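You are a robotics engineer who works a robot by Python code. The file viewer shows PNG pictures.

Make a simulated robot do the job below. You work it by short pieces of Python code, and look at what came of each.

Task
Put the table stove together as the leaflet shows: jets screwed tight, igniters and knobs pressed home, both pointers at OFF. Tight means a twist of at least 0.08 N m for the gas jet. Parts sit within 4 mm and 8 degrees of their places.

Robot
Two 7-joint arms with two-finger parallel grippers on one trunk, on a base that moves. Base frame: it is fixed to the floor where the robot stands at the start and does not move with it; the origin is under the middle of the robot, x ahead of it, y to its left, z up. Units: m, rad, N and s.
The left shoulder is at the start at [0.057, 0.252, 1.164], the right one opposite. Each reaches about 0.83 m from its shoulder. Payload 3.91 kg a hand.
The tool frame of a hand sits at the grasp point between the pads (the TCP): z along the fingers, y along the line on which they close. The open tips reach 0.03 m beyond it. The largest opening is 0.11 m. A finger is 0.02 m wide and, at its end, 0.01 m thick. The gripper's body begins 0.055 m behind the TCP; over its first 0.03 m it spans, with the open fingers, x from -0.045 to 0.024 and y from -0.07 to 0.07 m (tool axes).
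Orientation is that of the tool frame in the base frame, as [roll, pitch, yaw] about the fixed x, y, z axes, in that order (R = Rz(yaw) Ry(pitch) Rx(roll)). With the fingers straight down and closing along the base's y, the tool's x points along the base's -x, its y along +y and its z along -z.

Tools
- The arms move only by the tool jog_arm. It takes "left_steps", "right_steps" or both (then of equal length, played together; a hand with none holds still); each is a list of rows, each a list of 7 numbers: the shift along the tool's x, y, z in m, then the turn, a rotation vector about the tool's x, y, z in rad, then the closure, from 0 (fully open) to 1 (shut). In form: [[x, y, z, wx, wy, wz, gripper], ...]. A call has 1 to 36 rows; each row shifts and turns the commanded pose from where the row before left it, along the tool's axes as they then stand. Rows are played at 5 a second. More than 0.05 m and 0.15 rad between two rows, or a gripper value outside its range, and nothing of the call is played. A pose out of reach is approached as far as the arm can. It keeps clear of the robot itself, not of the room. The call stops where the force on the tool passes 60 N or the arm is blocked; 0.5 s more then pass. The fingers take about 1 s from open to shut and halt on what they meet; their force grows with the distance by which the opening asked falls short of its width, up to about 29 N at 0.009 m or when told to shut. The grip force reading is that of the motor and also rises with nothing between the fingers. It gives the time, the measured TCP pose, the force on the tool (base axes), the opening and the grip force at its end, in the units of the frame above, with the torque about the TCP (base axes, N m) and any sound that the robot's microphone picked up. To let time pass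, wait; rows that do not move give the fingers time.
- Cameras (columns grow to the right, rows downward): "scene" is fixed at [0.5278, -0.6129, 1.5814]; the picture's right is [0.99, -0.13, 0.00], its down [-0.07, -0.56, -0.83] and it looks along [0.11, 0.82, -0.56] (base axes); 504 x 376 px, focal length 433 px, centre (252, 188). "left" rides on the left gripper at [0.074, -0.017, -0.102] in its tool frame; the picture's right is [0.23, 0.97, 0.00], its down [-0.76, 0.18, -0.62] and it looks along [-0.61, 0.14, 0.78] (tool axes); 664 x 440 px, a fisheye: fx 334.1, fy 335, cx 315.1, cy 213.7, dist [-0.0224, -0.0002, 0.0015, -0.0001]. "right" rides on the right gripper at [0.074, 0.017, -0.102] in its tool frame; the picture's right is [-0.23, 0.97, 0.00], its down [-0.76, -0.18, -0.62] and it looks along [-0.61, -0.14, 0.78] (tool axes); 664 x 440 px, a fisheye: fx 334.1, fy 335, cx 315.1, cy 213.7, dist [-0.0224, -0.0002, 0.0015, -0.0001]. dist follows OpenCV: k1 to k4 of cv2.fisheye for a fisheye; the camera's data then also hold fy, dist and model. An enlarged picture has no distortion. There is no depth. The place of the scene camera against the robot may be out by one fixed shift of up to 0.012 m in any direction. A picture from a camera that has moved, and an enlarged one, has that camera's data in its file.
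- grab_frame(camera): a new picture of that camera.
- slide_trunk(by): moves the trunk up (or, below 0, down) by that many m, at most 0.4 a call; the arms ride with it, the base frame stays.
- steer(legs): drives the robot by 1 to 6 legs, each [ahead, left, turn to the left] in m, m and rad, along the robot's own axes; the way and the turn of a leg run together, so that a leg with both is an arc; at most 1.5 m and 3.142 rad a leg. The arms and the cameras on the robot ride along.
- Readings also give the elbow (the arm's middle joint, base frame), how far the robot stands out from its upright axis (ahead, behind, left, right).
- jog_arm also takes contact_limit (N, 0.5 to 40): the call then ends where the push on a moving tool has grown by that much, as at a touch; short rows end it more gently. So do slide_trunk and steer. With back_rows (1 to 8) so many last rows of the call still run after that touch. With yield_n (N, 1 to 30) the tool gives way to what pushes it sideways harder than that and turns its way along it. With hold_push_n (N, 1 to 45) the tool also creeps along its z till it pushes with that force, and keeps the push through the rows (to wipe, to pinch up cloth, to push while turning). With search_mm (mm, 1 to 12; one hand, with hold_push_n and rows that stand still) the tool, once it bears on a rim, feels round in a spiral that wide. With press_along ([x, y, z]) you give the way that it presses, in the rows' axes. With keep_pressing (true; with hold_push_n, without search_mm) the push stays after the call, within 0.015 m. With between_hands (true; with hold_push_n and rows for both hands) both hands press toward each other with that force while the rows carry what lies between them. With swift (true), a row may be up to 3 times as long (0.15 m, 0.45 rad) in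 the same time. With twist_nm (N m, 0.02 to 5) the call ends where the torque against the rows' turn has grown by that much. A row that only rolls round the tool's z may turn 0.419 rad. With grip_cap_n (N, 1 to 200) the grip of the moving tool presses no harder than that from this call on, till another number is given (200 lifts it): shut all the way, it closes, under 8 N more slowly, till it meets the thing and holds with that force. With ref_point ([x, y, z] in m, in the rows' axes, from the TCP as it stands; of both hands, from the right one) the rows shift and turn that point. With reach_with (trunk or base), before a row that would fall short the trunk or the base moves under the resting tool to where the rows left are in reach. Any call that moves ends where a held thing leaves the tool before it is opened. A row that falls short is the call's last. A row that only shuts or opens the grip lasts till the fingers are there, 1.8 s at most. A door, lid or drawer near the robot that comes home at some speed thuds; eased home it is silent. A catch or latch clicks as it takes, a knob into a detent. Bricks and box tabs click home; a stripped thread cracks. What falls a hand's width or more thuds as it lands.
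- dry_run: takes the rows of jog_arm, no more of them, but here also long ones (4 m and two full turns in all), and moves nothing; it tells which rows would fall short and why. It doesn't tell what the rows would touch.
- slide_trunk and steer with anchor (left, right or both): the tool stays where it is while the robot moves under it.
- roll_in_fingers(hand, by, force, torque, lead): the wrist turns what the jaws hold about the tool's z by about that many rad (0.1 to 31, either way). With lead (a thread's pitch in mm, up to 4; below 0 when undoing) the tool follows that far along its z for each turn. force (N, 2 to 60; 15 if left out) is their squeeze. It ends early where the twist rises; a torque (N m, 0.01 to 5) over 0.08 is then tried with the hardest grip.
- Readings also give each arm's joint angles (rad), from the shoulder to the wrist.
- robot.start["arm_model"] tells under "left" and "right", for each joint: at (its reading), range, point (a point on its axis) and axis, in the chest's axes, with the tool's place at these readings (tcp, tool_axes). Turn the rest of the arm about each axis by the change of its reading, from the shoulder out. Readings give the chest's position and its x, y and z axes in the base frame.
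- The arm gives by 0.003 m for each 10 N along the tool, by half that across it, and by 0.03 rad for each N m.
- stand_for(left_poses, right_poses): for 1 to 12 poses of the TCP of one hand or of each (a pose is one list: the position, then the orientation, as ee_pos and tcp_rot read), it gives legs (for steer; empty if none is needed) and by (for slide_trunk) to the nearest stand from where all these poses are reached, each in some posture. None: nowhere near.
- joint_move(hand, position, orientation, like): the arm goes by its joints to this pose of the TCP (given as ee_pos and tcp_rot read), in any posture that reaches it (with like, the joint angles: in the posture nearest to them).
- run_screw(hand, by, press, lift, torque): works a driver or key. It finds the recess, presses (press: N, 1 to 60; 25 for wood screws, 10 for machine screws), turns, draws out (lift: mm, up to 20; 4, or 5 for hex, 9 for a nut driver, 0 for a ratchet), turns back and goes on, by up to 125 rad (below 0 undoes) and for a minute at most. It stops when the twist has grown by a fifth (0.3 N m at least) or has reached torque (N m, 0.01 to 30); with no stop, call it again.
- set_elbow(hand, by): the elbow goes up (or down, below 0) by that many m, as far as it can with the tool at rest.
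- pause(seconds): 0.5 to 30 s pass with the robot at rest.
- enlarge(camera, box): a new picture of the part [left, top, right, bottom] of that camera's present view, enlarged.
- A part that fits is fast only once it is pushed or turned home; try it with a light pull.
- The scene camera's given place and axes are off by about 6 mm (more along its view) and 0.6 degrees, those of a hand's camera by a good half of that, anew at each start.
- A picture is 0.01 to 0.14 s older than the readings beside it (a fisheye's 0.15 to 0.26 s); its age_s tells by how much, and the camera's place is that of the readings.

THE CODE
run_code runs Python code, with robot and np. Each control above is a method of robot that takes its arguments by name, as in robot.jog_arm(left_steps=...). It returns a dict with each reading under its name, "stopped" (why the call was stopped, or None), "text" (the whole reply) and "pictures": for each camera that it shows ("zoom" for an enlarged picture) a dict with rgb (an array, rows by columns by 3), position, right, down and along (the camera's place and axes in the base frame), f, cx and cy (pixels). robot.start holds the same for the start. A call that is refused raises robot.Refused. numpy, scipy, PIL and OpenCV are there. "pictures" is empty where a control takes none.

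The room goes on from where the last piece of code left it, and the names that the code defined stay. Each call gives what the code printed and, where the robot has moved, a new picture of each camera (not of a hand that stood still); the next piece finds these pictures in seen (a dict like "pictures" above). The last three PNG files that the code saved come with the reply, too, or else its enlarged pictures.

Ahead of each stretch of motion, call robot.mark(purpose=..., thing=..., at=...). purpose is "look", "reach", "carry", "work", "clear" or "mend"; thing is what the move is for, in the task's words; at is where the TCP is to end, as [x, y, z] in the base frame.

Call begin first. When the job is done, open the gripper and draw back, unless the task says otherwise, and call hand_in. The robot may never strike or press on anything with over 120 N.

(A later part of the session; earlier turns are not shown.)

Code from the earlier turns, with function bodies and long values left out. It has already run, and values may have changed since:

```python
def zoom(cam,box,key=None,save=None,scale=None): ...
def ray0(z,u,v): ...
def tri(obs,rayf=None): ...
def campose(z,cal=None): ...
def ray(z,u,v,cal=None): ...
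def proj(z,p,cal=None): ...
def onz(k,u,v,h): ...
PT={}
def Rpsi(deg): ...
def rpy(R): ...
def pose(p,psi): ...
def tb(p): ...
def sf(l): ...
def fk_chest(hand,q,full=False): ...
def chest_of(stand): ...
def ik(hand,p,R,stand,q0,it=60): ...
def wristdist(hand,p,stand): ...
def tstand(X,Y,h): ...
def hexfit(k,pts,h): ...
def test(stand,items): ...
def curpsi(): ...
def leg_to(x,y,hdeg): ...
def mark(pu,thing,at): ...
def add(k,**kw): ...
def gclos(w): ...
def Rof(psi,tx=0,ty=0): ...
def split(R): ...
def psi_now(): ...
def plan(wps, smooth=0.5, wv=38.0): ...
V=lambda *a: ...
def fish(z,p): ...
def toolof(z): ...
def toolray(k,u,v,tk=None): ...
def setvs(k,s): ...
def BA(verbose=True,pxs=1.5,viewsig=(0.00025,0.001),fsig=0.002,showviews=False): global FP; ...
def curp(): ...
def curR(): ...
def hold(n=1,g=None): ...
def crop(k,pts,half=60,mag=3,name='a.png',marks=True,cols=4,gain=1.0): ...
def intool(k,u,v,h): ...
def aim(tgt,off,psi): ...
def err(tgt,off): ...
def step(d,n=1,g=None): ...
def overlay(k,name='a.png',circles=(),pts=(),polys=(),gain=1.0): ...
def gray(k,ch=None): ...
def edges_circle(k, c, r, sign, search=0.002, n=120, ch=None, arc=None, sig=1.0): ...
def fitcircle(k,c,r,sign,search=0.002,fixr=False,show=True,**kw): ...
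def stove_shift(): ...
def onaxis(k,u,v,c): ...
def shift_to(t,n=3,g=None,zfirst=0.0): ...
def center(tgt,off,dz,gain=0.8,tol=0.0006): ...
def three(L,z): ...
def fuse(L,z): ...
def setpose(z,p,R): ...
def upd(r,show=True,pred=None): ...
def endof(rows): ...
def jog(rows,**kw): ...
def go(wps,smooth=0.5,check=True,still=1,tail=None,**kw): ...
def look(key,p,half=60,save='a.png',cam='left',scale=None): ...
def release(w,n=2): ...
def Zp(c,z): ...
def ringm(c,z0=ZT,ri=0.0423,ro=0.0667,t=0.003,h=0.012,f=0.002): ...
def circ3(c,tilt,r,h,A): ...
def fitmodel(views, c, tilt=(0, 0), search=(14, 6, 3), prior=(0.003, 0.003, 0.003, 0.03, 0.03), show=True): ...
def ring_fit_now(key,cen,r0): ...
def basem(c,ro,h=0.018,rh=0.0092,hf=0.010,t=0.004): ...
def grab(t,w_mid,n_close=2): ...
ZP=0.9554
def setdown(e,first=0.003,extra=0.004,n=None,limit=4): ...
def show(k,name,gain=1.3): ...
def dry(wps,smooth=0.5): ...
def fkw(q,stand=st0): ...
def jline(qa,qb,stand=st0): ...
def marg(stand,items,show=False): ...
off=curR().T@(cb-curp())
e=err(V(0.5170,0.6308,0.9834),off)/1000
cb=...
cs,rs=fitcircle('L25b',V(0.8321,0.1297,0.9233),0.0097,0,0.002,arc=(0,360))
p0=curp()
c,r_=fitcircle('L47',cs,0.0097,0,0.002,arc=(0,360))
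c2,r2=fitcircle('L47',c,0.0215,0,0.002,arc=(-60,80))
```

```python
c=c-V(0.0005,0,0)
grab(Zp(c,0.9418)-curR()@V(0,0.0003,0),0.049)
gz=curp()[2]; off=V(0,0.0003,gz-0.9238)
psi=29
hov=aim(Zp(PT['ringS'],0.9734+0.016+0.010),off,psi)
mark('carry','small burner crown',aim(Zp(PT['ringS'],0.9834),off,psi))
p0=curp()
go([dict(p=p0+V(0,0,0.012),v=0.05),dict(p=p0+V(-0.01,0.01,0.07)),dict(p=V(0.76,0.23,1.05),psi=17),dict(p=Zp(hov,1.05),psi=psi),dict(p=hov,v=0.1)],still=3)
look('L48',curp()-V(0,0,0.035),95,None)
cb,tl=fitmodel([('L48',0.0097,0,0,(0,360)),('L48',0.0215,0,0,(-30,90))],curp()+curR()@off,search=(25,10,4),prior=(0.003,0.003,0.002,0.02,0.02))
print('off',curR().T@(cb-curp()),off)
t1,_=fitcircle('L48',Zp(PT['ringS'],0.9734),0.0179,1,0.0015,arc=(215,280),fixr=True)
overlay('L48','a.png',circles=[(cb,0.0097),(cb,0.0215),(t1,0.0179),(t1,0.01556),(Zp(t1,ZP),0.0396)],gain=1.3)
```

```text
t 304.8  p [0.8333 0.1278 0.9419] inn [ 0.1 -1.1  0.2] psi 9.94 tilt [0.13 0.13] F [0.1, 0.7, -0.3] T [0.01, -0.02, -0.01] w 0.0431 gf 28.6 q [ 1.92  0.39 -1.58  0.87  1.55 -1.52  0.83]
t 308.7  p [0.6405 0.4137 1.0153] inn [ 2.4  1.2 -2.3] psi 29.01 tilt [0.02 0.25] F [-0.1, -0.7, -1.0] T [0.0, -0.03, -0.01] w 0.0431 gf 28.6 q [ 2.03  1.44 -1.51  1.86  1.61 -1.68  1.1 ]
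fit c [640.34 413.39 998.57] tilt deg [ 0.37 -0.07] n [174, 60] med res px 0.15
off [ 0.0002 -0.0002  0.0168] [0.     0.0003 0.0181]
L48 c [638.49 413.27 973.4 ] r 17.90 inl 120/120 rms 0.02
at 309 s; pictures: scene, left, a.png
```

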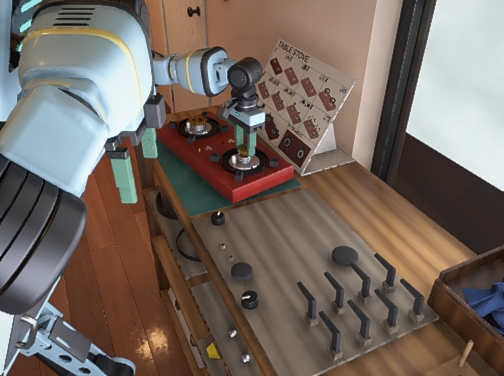

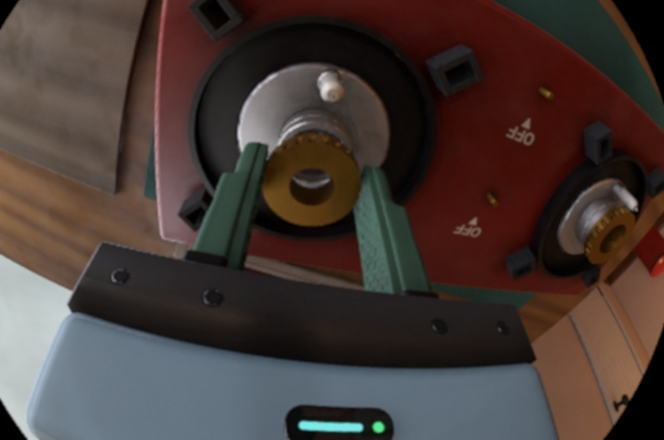

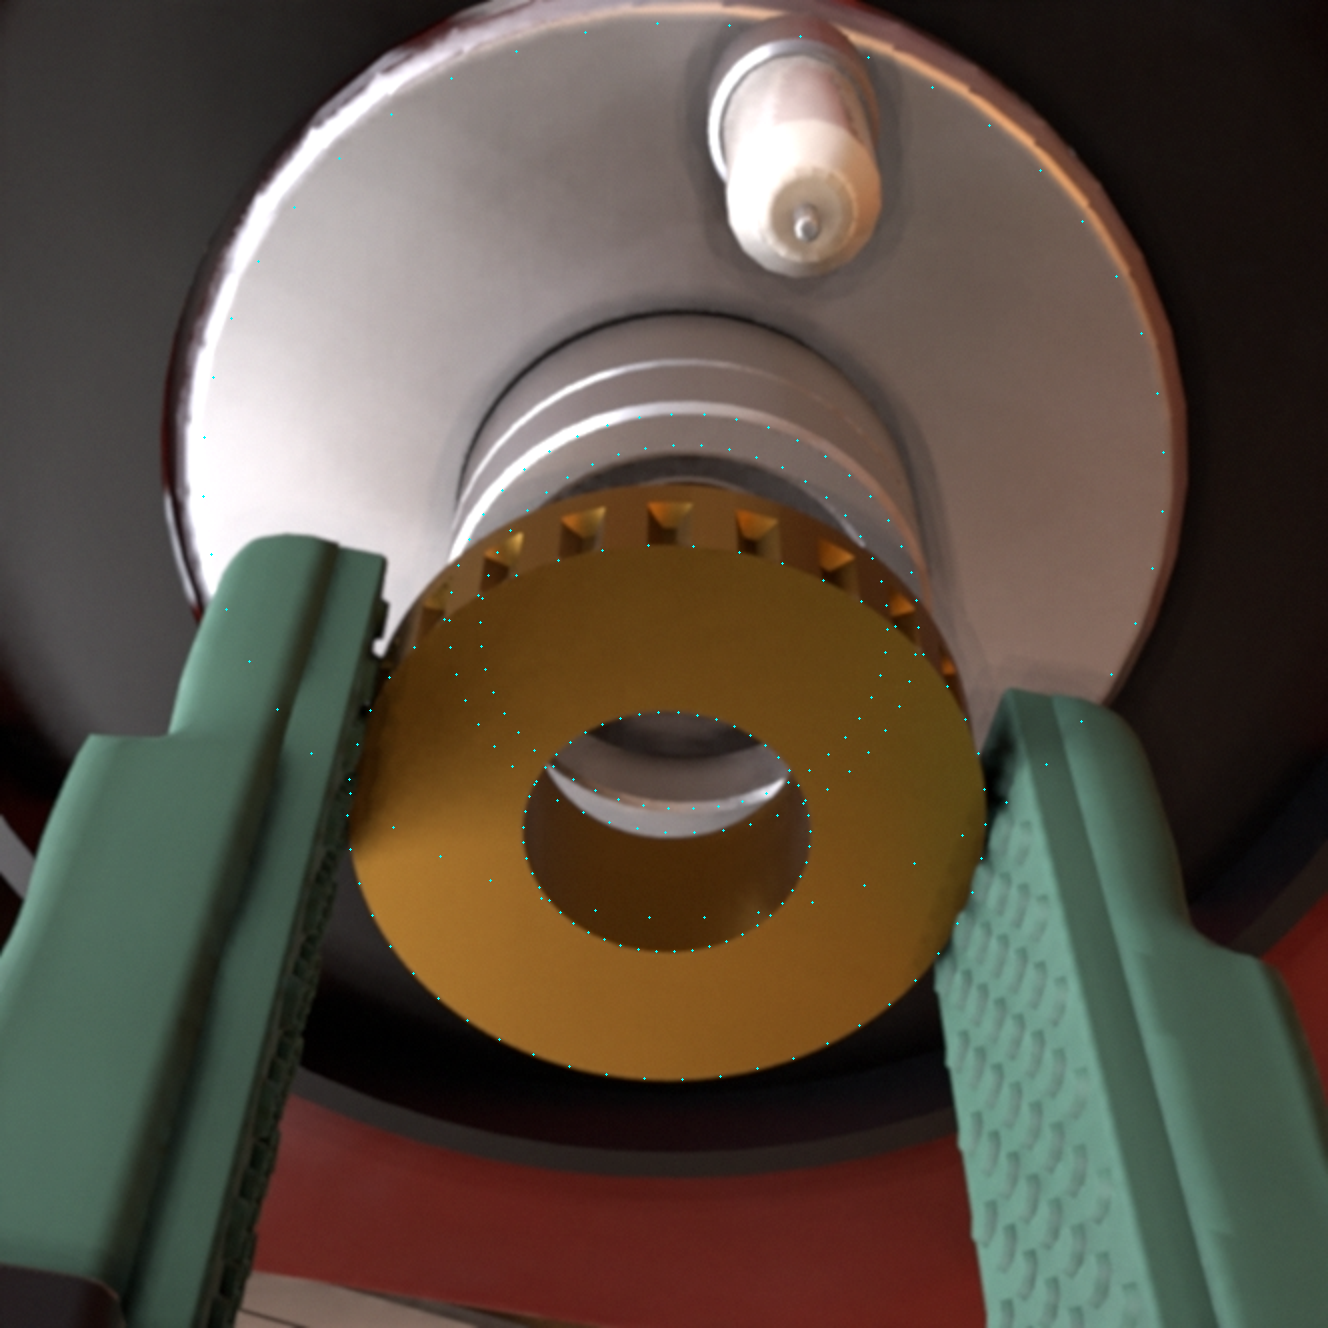

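```python
cb,rb=fitcircle('L48',curp()+curR()@V(0,0,0.0183),0.0099,0,0.002,arc=(0,360))
off=curR().T@(cb-curp());print(off)
e=err(Zp(t1,0.9834),off)/1000
setdown(e,limit=5)
print(curp()+curR()@off)
```

```text
L48 c [641.1  414.06 997.05] r 9.84 inl 114/117 rms 0.03
[-0.0008  0.      0.0183]
part-target mm [ 2.61  0.79 13.65]
t 310.8 STOP p [0.6366 0.4126 1.0023] inn None psi 29.12 tilt [0.04 0.11] F [0.1, 0.3, 0.2] T [0.0, 0.01, 0.06] w 0.0431 gf 28.9 q [ 2.    1.46 -1.52  1.88  1.6  -1.64  1.11]
    stopped in row 7 (left hand): the force on the tool changed by as much as was asked; the commanded pose now lies on the row's line, as far along as the tool got
[0.6372 0.413  0.984 ]
at 311 s; pictures: scene, left
```

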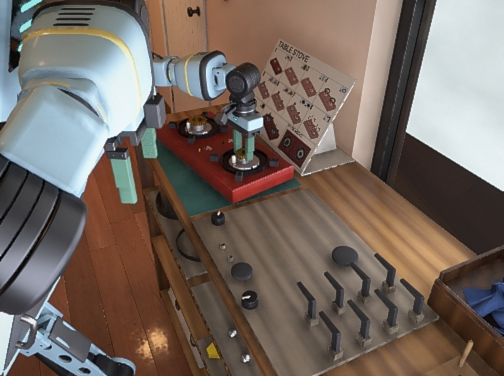

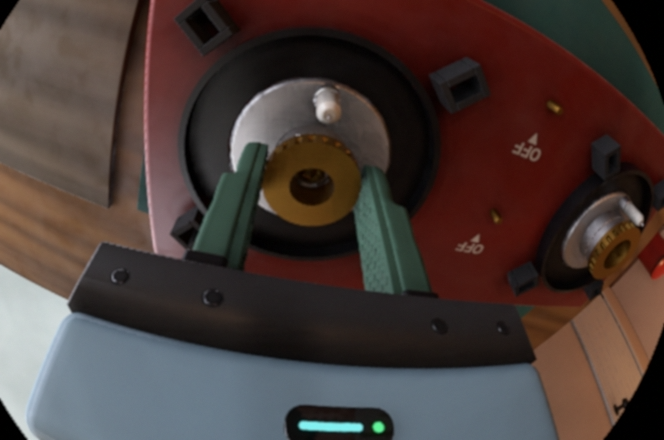

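```python
mark('clear','small burner crown',curp()+V(0,0,0.05))
release(0.055,2)
look('L49',curp()-V(0,0,0.03),100,None)
cb,tl=fitmodel([('L49',0.0099,0,0,(0,360)),('L49',0.0218,0,0,(-30,90))],V(0.6375,0.413,0.984),search=(20,10,4),prior=(0.003,0.003,0.002,0.03,0.03))
pl,_=fitcircle('L49',Zp(PT['ringS'],ZP),0.0405,0,0.0015,arc=(130,290))
overlay('L49','a.png',circles=[(cb,0.0099),(cb,0.0218),(pl,_)],gain=1.3)
look('L49b',Zp(PT['ringL'],0.975),45,'b.png')
for h in (0.918,0.920,0.922):
    print(h)
    for k,c0,r0,arc in (('L47b',V(0.819,0.05,h),0.030,(-150,30)),('L27a',V(0.819,0.05,h),0.030,(-100,40)),('L44d',V(0.589,0.033,h),0.024,(20,150)),('L43d',V(0.589,0.033,h),0.024,(10,150)),('L22d',V(0.589,0.033,h),0.024,(-120,20))):
        try: fitcircle(k,c0,r0,1,0.005,arc=arc)
        except Exception as ex: print(k,ex)
```

```text
t 311.5  p [0.6366 0.4126 1.0023] inn [ 0. -0. -0.] psi 29.05 tilt [0.09 0.11] F [0.5, 0.0, 0.7] T [0.0, -0.03, 0.02] w 0.0548 gf 0.2 q [ 2.    1.46 -1.52  1.88  1.6  -1.64  1.11]
fit c [637.74 413.58 982.95] tilt deg [ 0.44 -0.63] n [180, 59] med res px 0.30
L49 c [638.16 413.05 955.4 ] r 41.20 inl 92/111 rms 0.09
0.918
L47b c [822.01  47.2  918.  ] r 29.22 inl 120/120 rms 0.04
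L27a c [823.09  45.9  918.  ] r 28.85 inl 120/120 rms 0.03
L44d c [590.85  32.63 918.  ] r 22.94 inl 120/120 rms 0.02
L43d c [592.84  32.19 918.  ] r 22.84 inl 120/120 rms 0.03
L22d c [591.88  28.84 918.  ] r 22.50 inl 120/120 rms 0.03
0.92
L47b c [821.16  47.89 920.  ] r 28.83 inl 120/120 rms 0.04
L27a c [821.77  47.61 920.  ] r 28.60 inl 120/120 rms 0.04
L44d c [590.76  30.29 920.  ] r 22.64 inl 120/120 rms 0.02
L43d c [592.75  30.98 920.  ] r 22.67 inl 120/120 rms 0.03
L22d c [590.64  29.09 920.  ] r 22.21 inl 120/120 rms 0.03
0.922
L47b c [820.31  48.57 922.  ] r 28.44 inl 120/120 rms 0.04
L27a c [820.44  49.33 922.  ] r 28.36 inl 120/120 rms 0.03
L44d c [590.69  28.01 922.  ] r 22.29 inl 46/77 rms 0.02
L43d c [592.73  29.91 922.  ] r 22.35 inl 81/105 rms 0.02
L22d c [589.4   29.34 922.  ] r 21.93 inl 120/120 rms 0.03
at 312 s; pictures: scene, left, a.png, b.png
```

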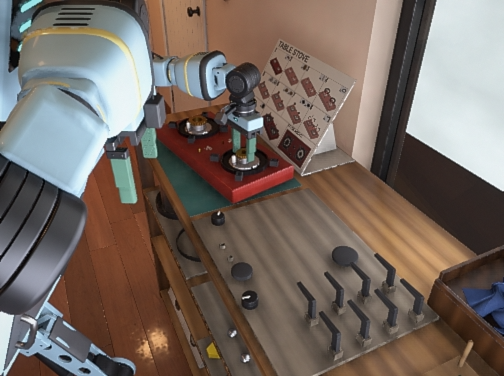

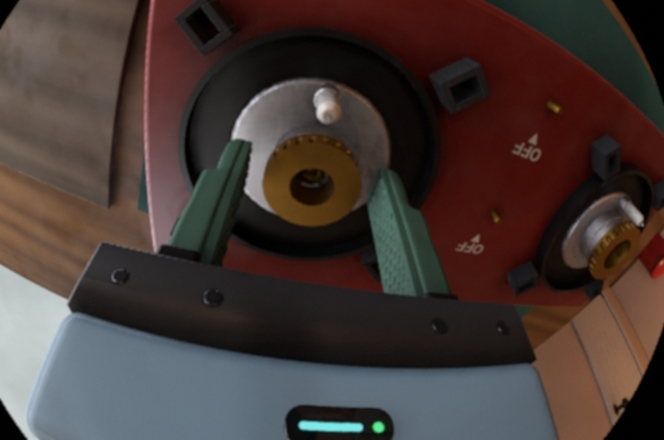

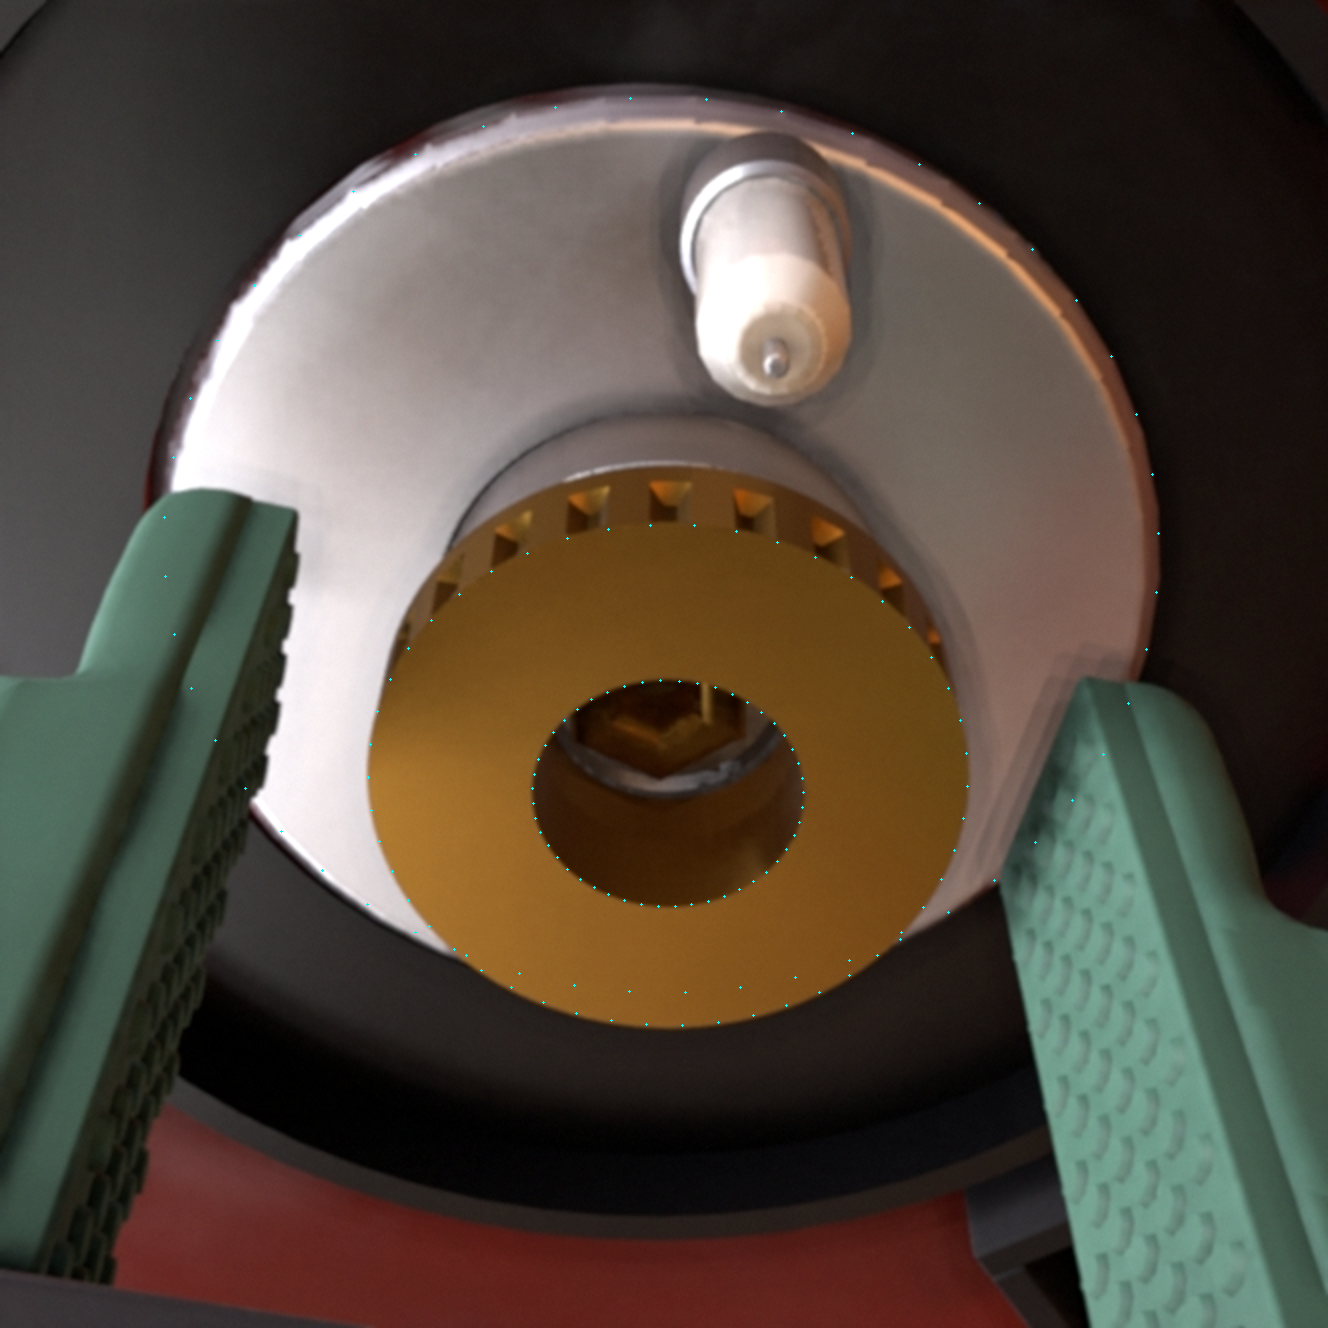

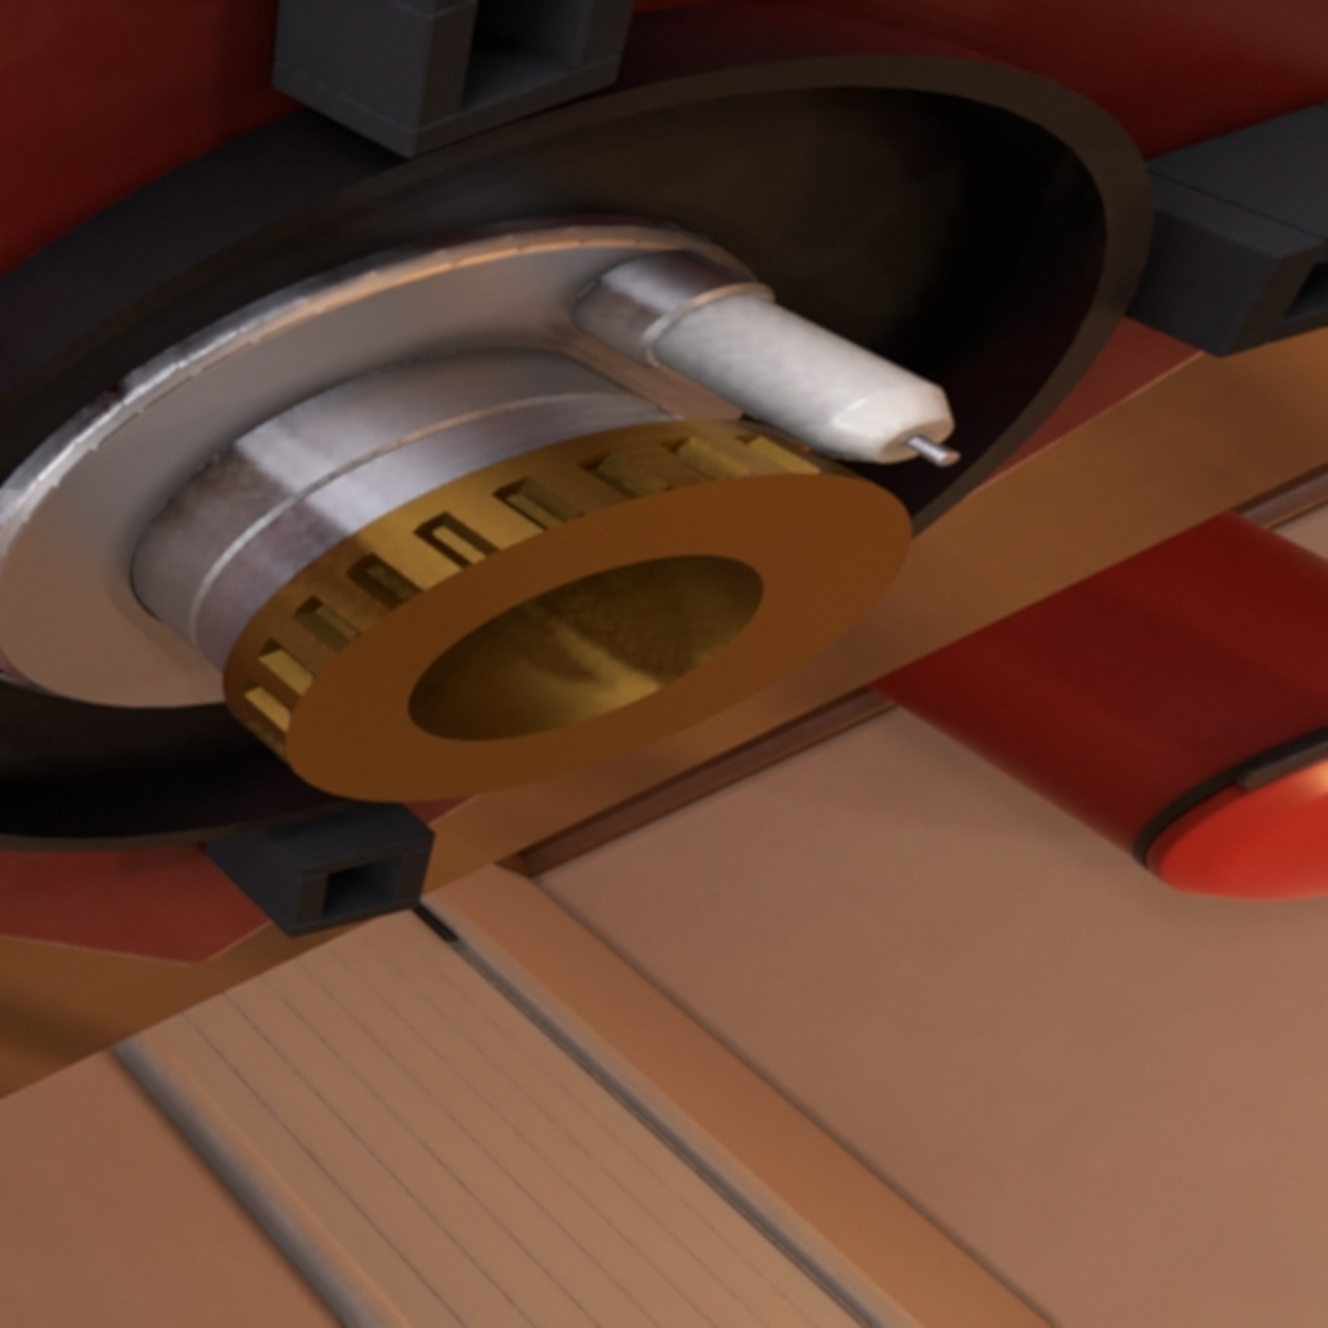

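```python
cs=V(0.8212,0.0478,0.920)
p0=curp()
mark('reach','large burner cap',Zp(cs,0.9425))
go([dict(p=Zp(p0,1.045),v=0.12),dict(p=V(0.68,0.33,1.055),psi=26),dict(p=V(0.805,0.09,1.035),psi=18,w=0.070),dict(p=Zp(cs,1.0)),dict(p=Zp(cs,0.968),v=0.12)],still=3)
look('L50',cs,110,None)
c,r_=fitcircle('L50',cs,0.0288,1,0.003,arc=(-55,115))
overlay('L50','a.png',circles=[(c,r_),(c-V(0,0,0.007),r_)],gain=1.6)
print(curR().T@(c-curp()))
```

```text
t 315.6  p [0.8201 0.0463 0.9683] inn [-1.2 -1.6  0.4] psi 18.17 tilt [ 0.07 -0.18] F [0.4, 0.5, -0.2] T [0.0, -0.01, -0.02] w 0.07 gf 0.0 q [ 1.96  0.22 -1.54  0.8   1.53 -1.57  1.08]
L50 c [821.27  47.67 920.  ] r 28.74 inl 120/120 rms 0.03
[-0.0014  0.0009  0.0483]
at 316 s; pictures: scene, left, a.png
```

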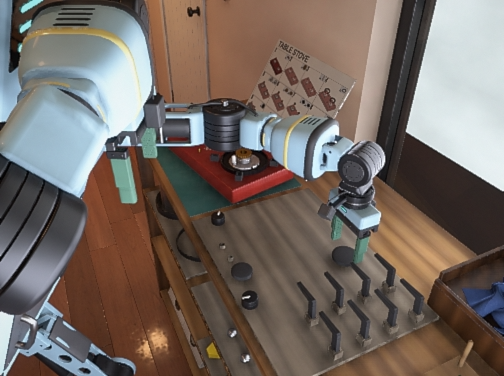

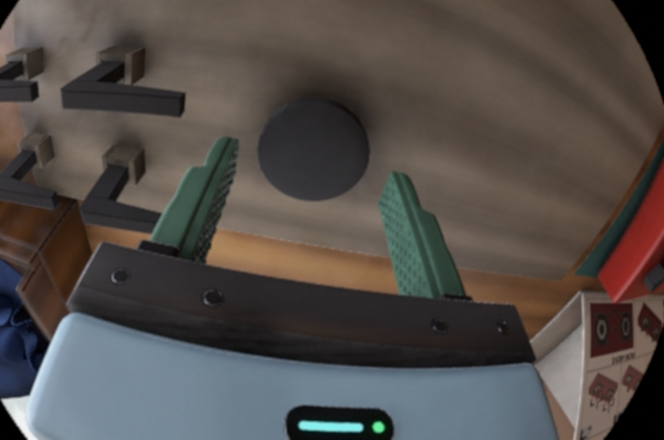

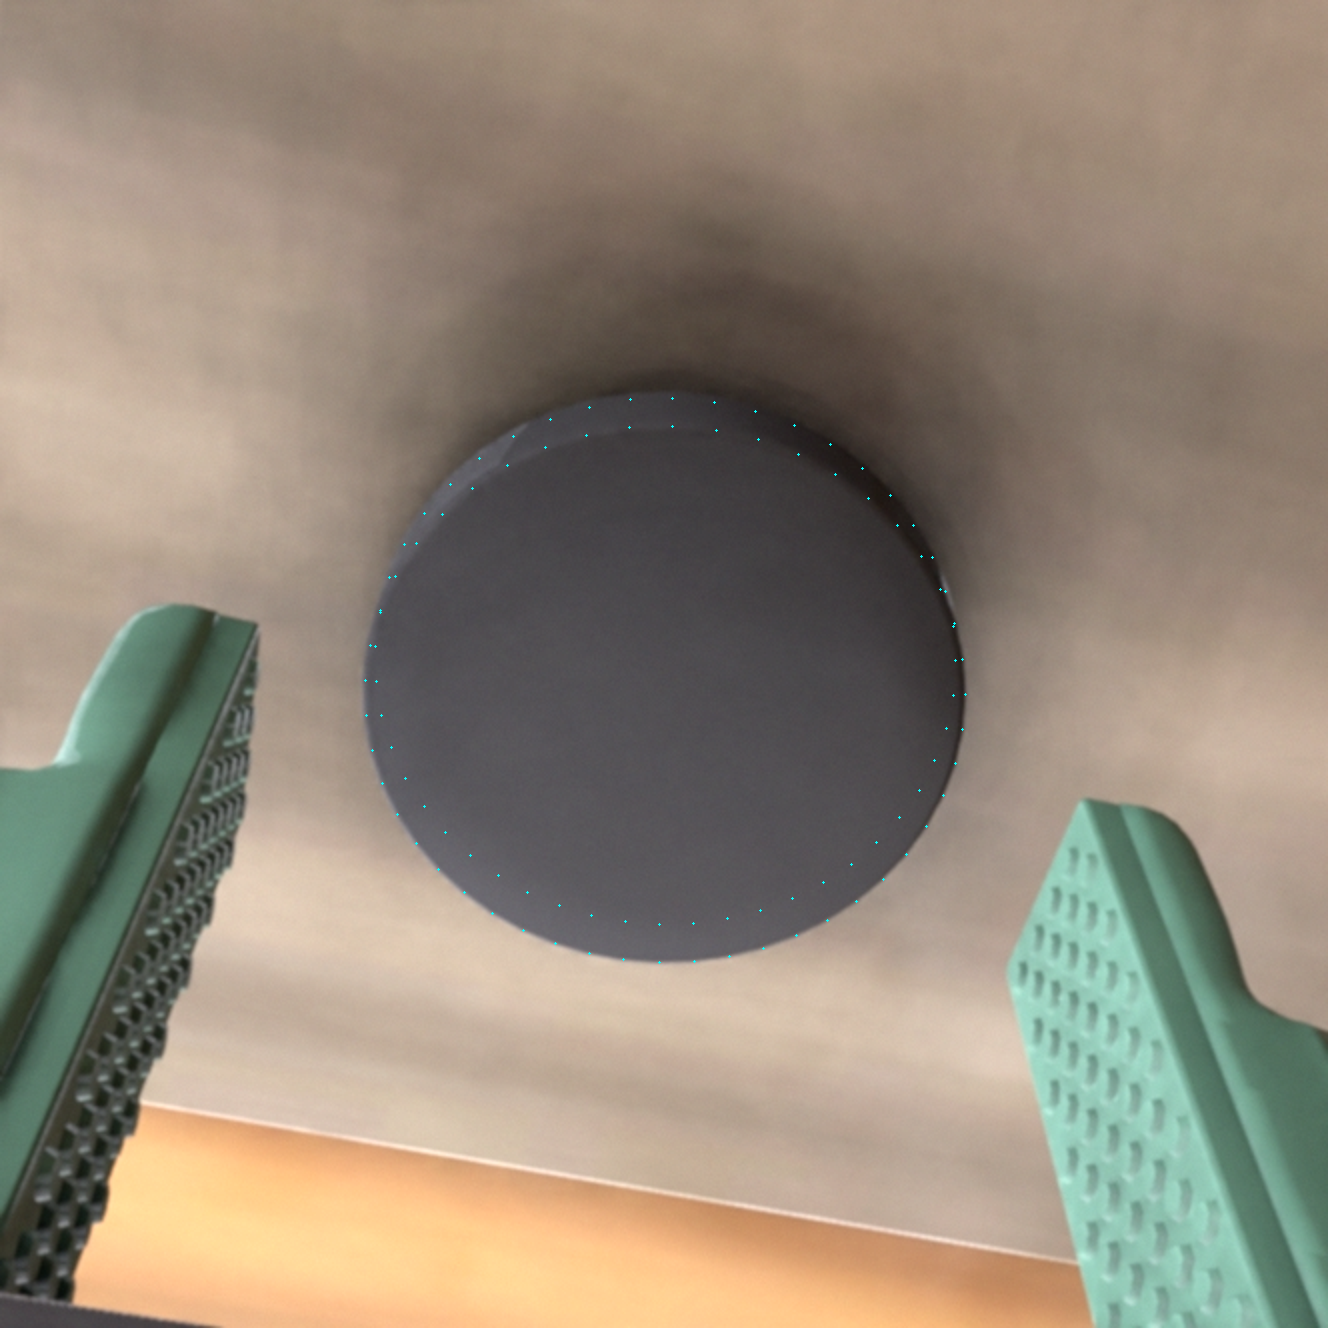

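```python
look('L50s',V(0.82,-0.04,0.945),70,None)
grab(Zp(c,0.9420)-curR()@V(0,0.0003,0),0.063)
gz=curp()[2]; off=V(0,0.0003,gz-0.920)   # cap top centre
psi=40
hov=aim(Zp(PT['ringL'],0.9834+0.012+0.012),off,psi)
mark('carry','large burner cap',aim(Zp(PT['ringL'],0.9914),off,psi))
p0=curp()
go([dict(p=p0+V(0,0,0.012),v=0.05),dict(p=p0+V(-0.005,0.008,0.07)),dict(p=V(0.76,0.16,1.055),psi=22),dict(p=V(0.62,0.42,1.065),psi=32),dict(p=Zp(hov,1.06),psi=psi),dict(p=hov,v=0.1)],still=3)
look('L51',curp()-V(0,0,0.04),110,None)
cb,rb=fitcircle('L51',curp()+curR()@off,0.0288,0,0.003,arc=(-15,115))
print('off',curR().T@(cb-curp()),off)
overlay('L51','a.png',circles=[(cb,rb),(V(0.516,0.6306,0.9834),0.0279),(V(0.516,0.6306,0.9734),0.0279),(Zp(PT['ringL'],ZP),0.0405)],gain=1.6)
```

```text
t 317.7  p [0.8218 0.047  0.942 ] inn [ 0.6 -0.5 -0. ] psi 18.11 tilt [ 0.1  -0.16] F [-0.2, -0.3, -0.8] T [-0.01, -0.03, 0.02] w 0.057 gf 29.0 q [ 1.92  0.21 -1.54  0.78  1.51 -1.53  1.06]
t 323.2  p [0.5201 0.6335 1.0303] inn [3.1 2.4 0.9] psi 39.66 tilt [-0.17  0.09] F [0.9, 0.0, -2.1] T [-0.01, -0.01, 0.01] w 0.057 gf 28.8 q [ 2.05  1.91 -1.45  1.66  1.57 -1.76  0.63]
L51 c [ 519.64  633.4  1008.32] r 29.36 inl 93/103 rms 0.07
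off [0.0003 0.0002 0.022 ] [0.     0.0003 0.022 ]
at 323 s; pictures: scene, left, a.png
```

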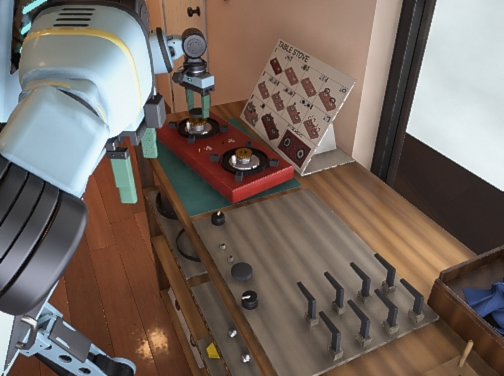

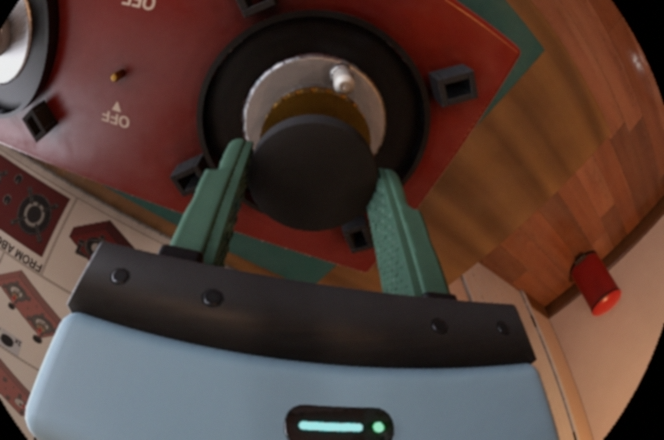

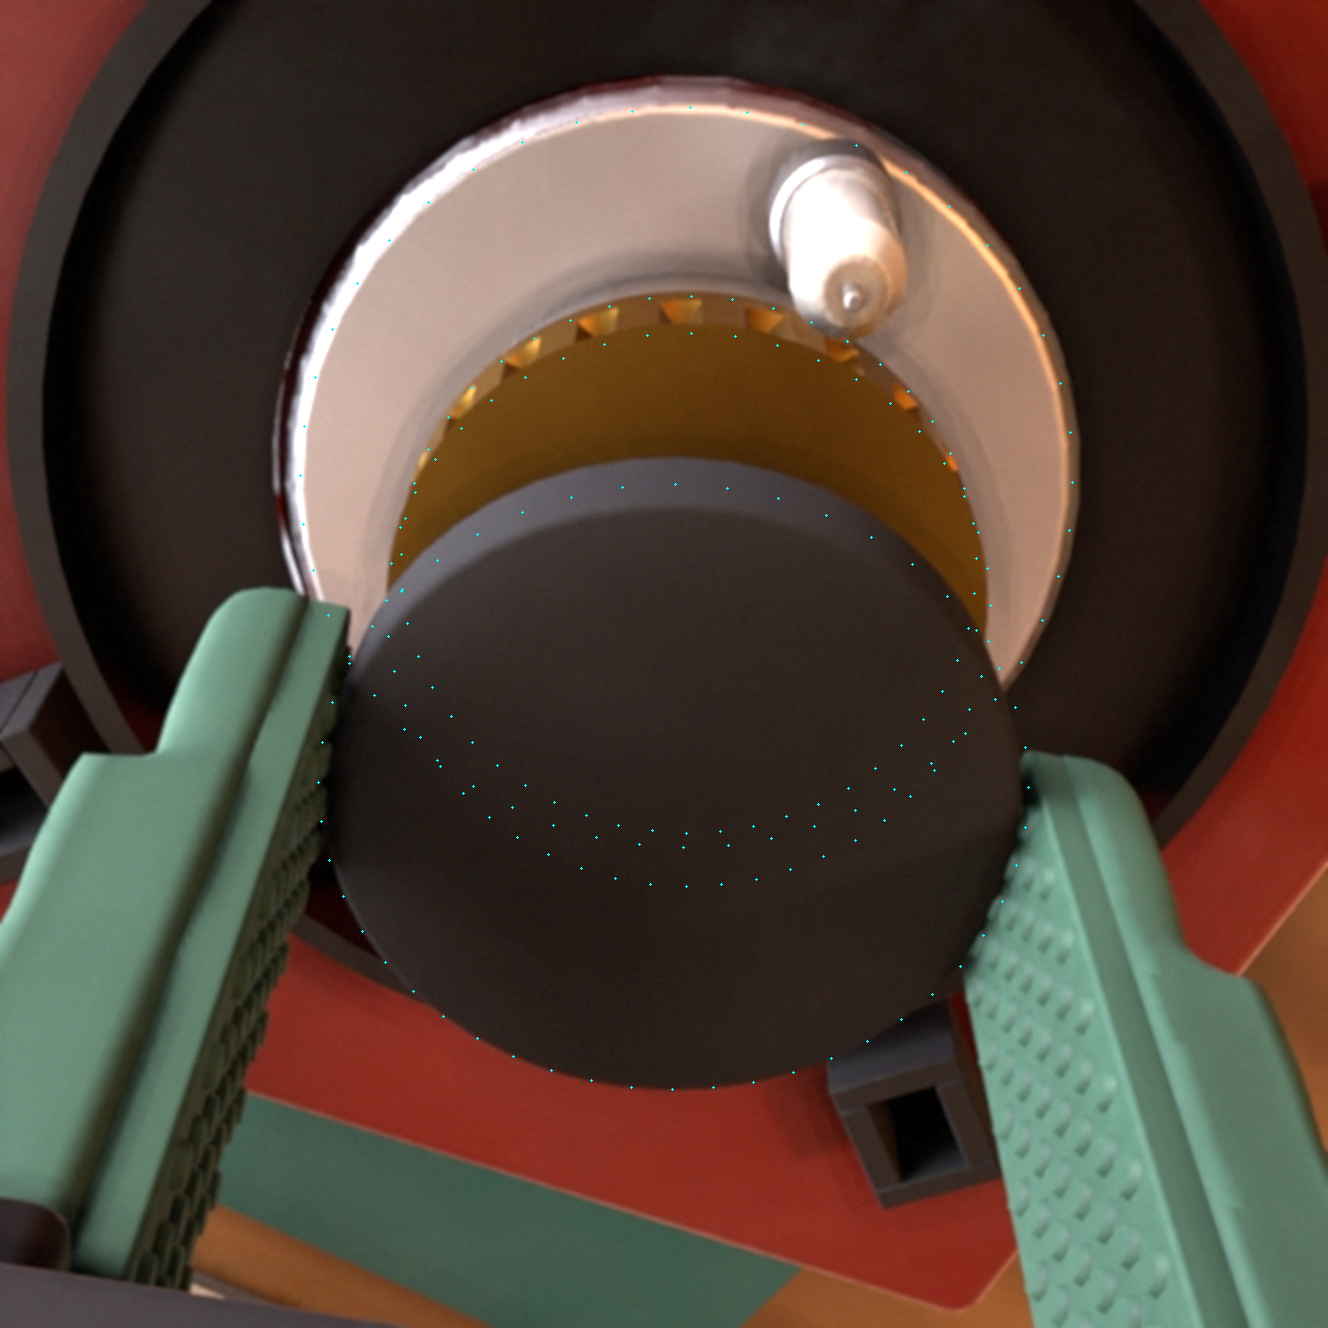

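```python
cb,tl=fitmodel([('L51',0.0288,0,0,(10,95)),('L51',0.0289,-0.008,0,(175,290))],curp()+curR()@V(-0.0005,0.0002,0.022),search=(14,6,3),prior=(0.003,0.003,0.0005,0.005,0.005))
tg,_=fitmodel([('L51',0.0279,0,0,(160,245)),('L51',0.0279,0,0,(268,305))],V(0.5154,0.6301,0.9834),search=(8,4,3),prior=(0.003,0.003,0.0002,0.002,0.002))
overlay('L51','a.png',circles=[(cb,0.0288),(cb-V(0,0,0.008),0.0289),(tg,0.0279)],gain=1.6)
off=curR().T@(cb-curp());print(off)
e=err(Zp(tg+V(0.0003,0.0003,0),0.9914),off)/1000
```

```text
fit c [ 520.03  633.73 1008.5 ] tilt deg [-0.04  0.17] n [38, 54] med res px 0.22
fit c [515.76 630.03 982.76] tilt deg [ 0.01 -0.  ] n [37, 17] med res px 0.43
[-0.0002  0.0003  0.0218]
part-target mm [ 3.98  3.39 17.1 ]
at 323 s; pictures: a.png
```

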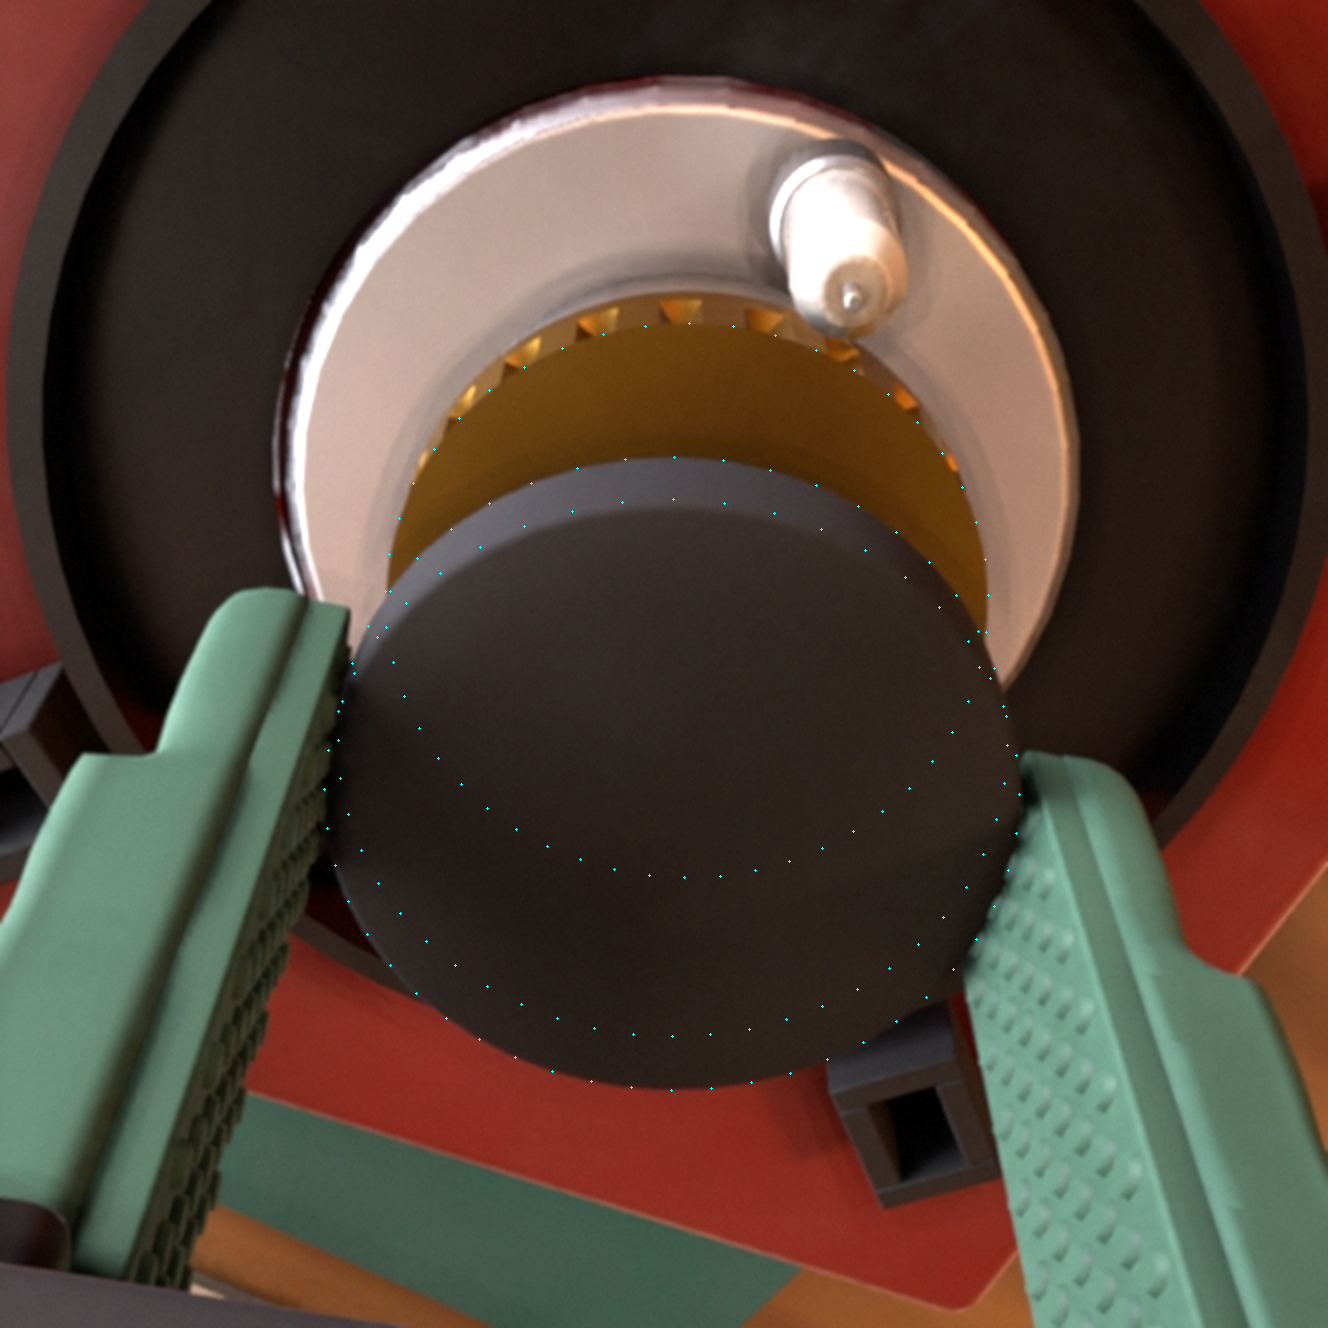

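```python
setdown(e-V(0.0003,0.0002,0),limit=5)
print(curp()+curR()@off)
look('L52',curp()-V(0,0,0.035),110,None)
cb,tl=fitmodel([('L52',0.0288,0,0,(10,95)),('L52',0.0289,-0.008,0,(175,240))],curp()+curR()@off,search=(10,5,3),prior=(0.003,0.003,0.0005,0.005,0.005))
pl,_=fitcircle('L52',Zp(PT['ringL'],ZP),0.0405,1,0.0012,arc=(250,310),fixr=True)
overlay('L52','a.png',circles=[(cb,0.0288),(cb-V(0,0,0.008),0.0289),(Zp(PT['ringL'],ZP),0.0405)],gain=1.6)
zoom('scene',[160,100,244,163],'S22','b.png');
```

```text
t 325.8 STOP p [0.5164 0.6295 1.0118] inn None psi 39.67 tilt [-0.01  0.02] F [1.1, -0.2, 0.2] T [0.04, 0.0, 0.02] w 0.057 gf 28.8 q [ 2.09  1.93 -1.54  1.7   1.55 -1.71  0.64]
    stopped in row 9 (left hand): the force on the tool changed by as much as was asked; the commanded pose now lies on the row's line, as far along as the tool got
[0.5164 0.6298 0.99  ]
fit c [516.25 629.66 990.52] tilt deg [-0.1  -0.11] n [43, 26] med res px 0.21
L52 c [516.13 631.44 955.4 ] r 40.50 inl 88/118 rms 0.11
at 326 s; pictures: scene, left, a.png, b.png
```

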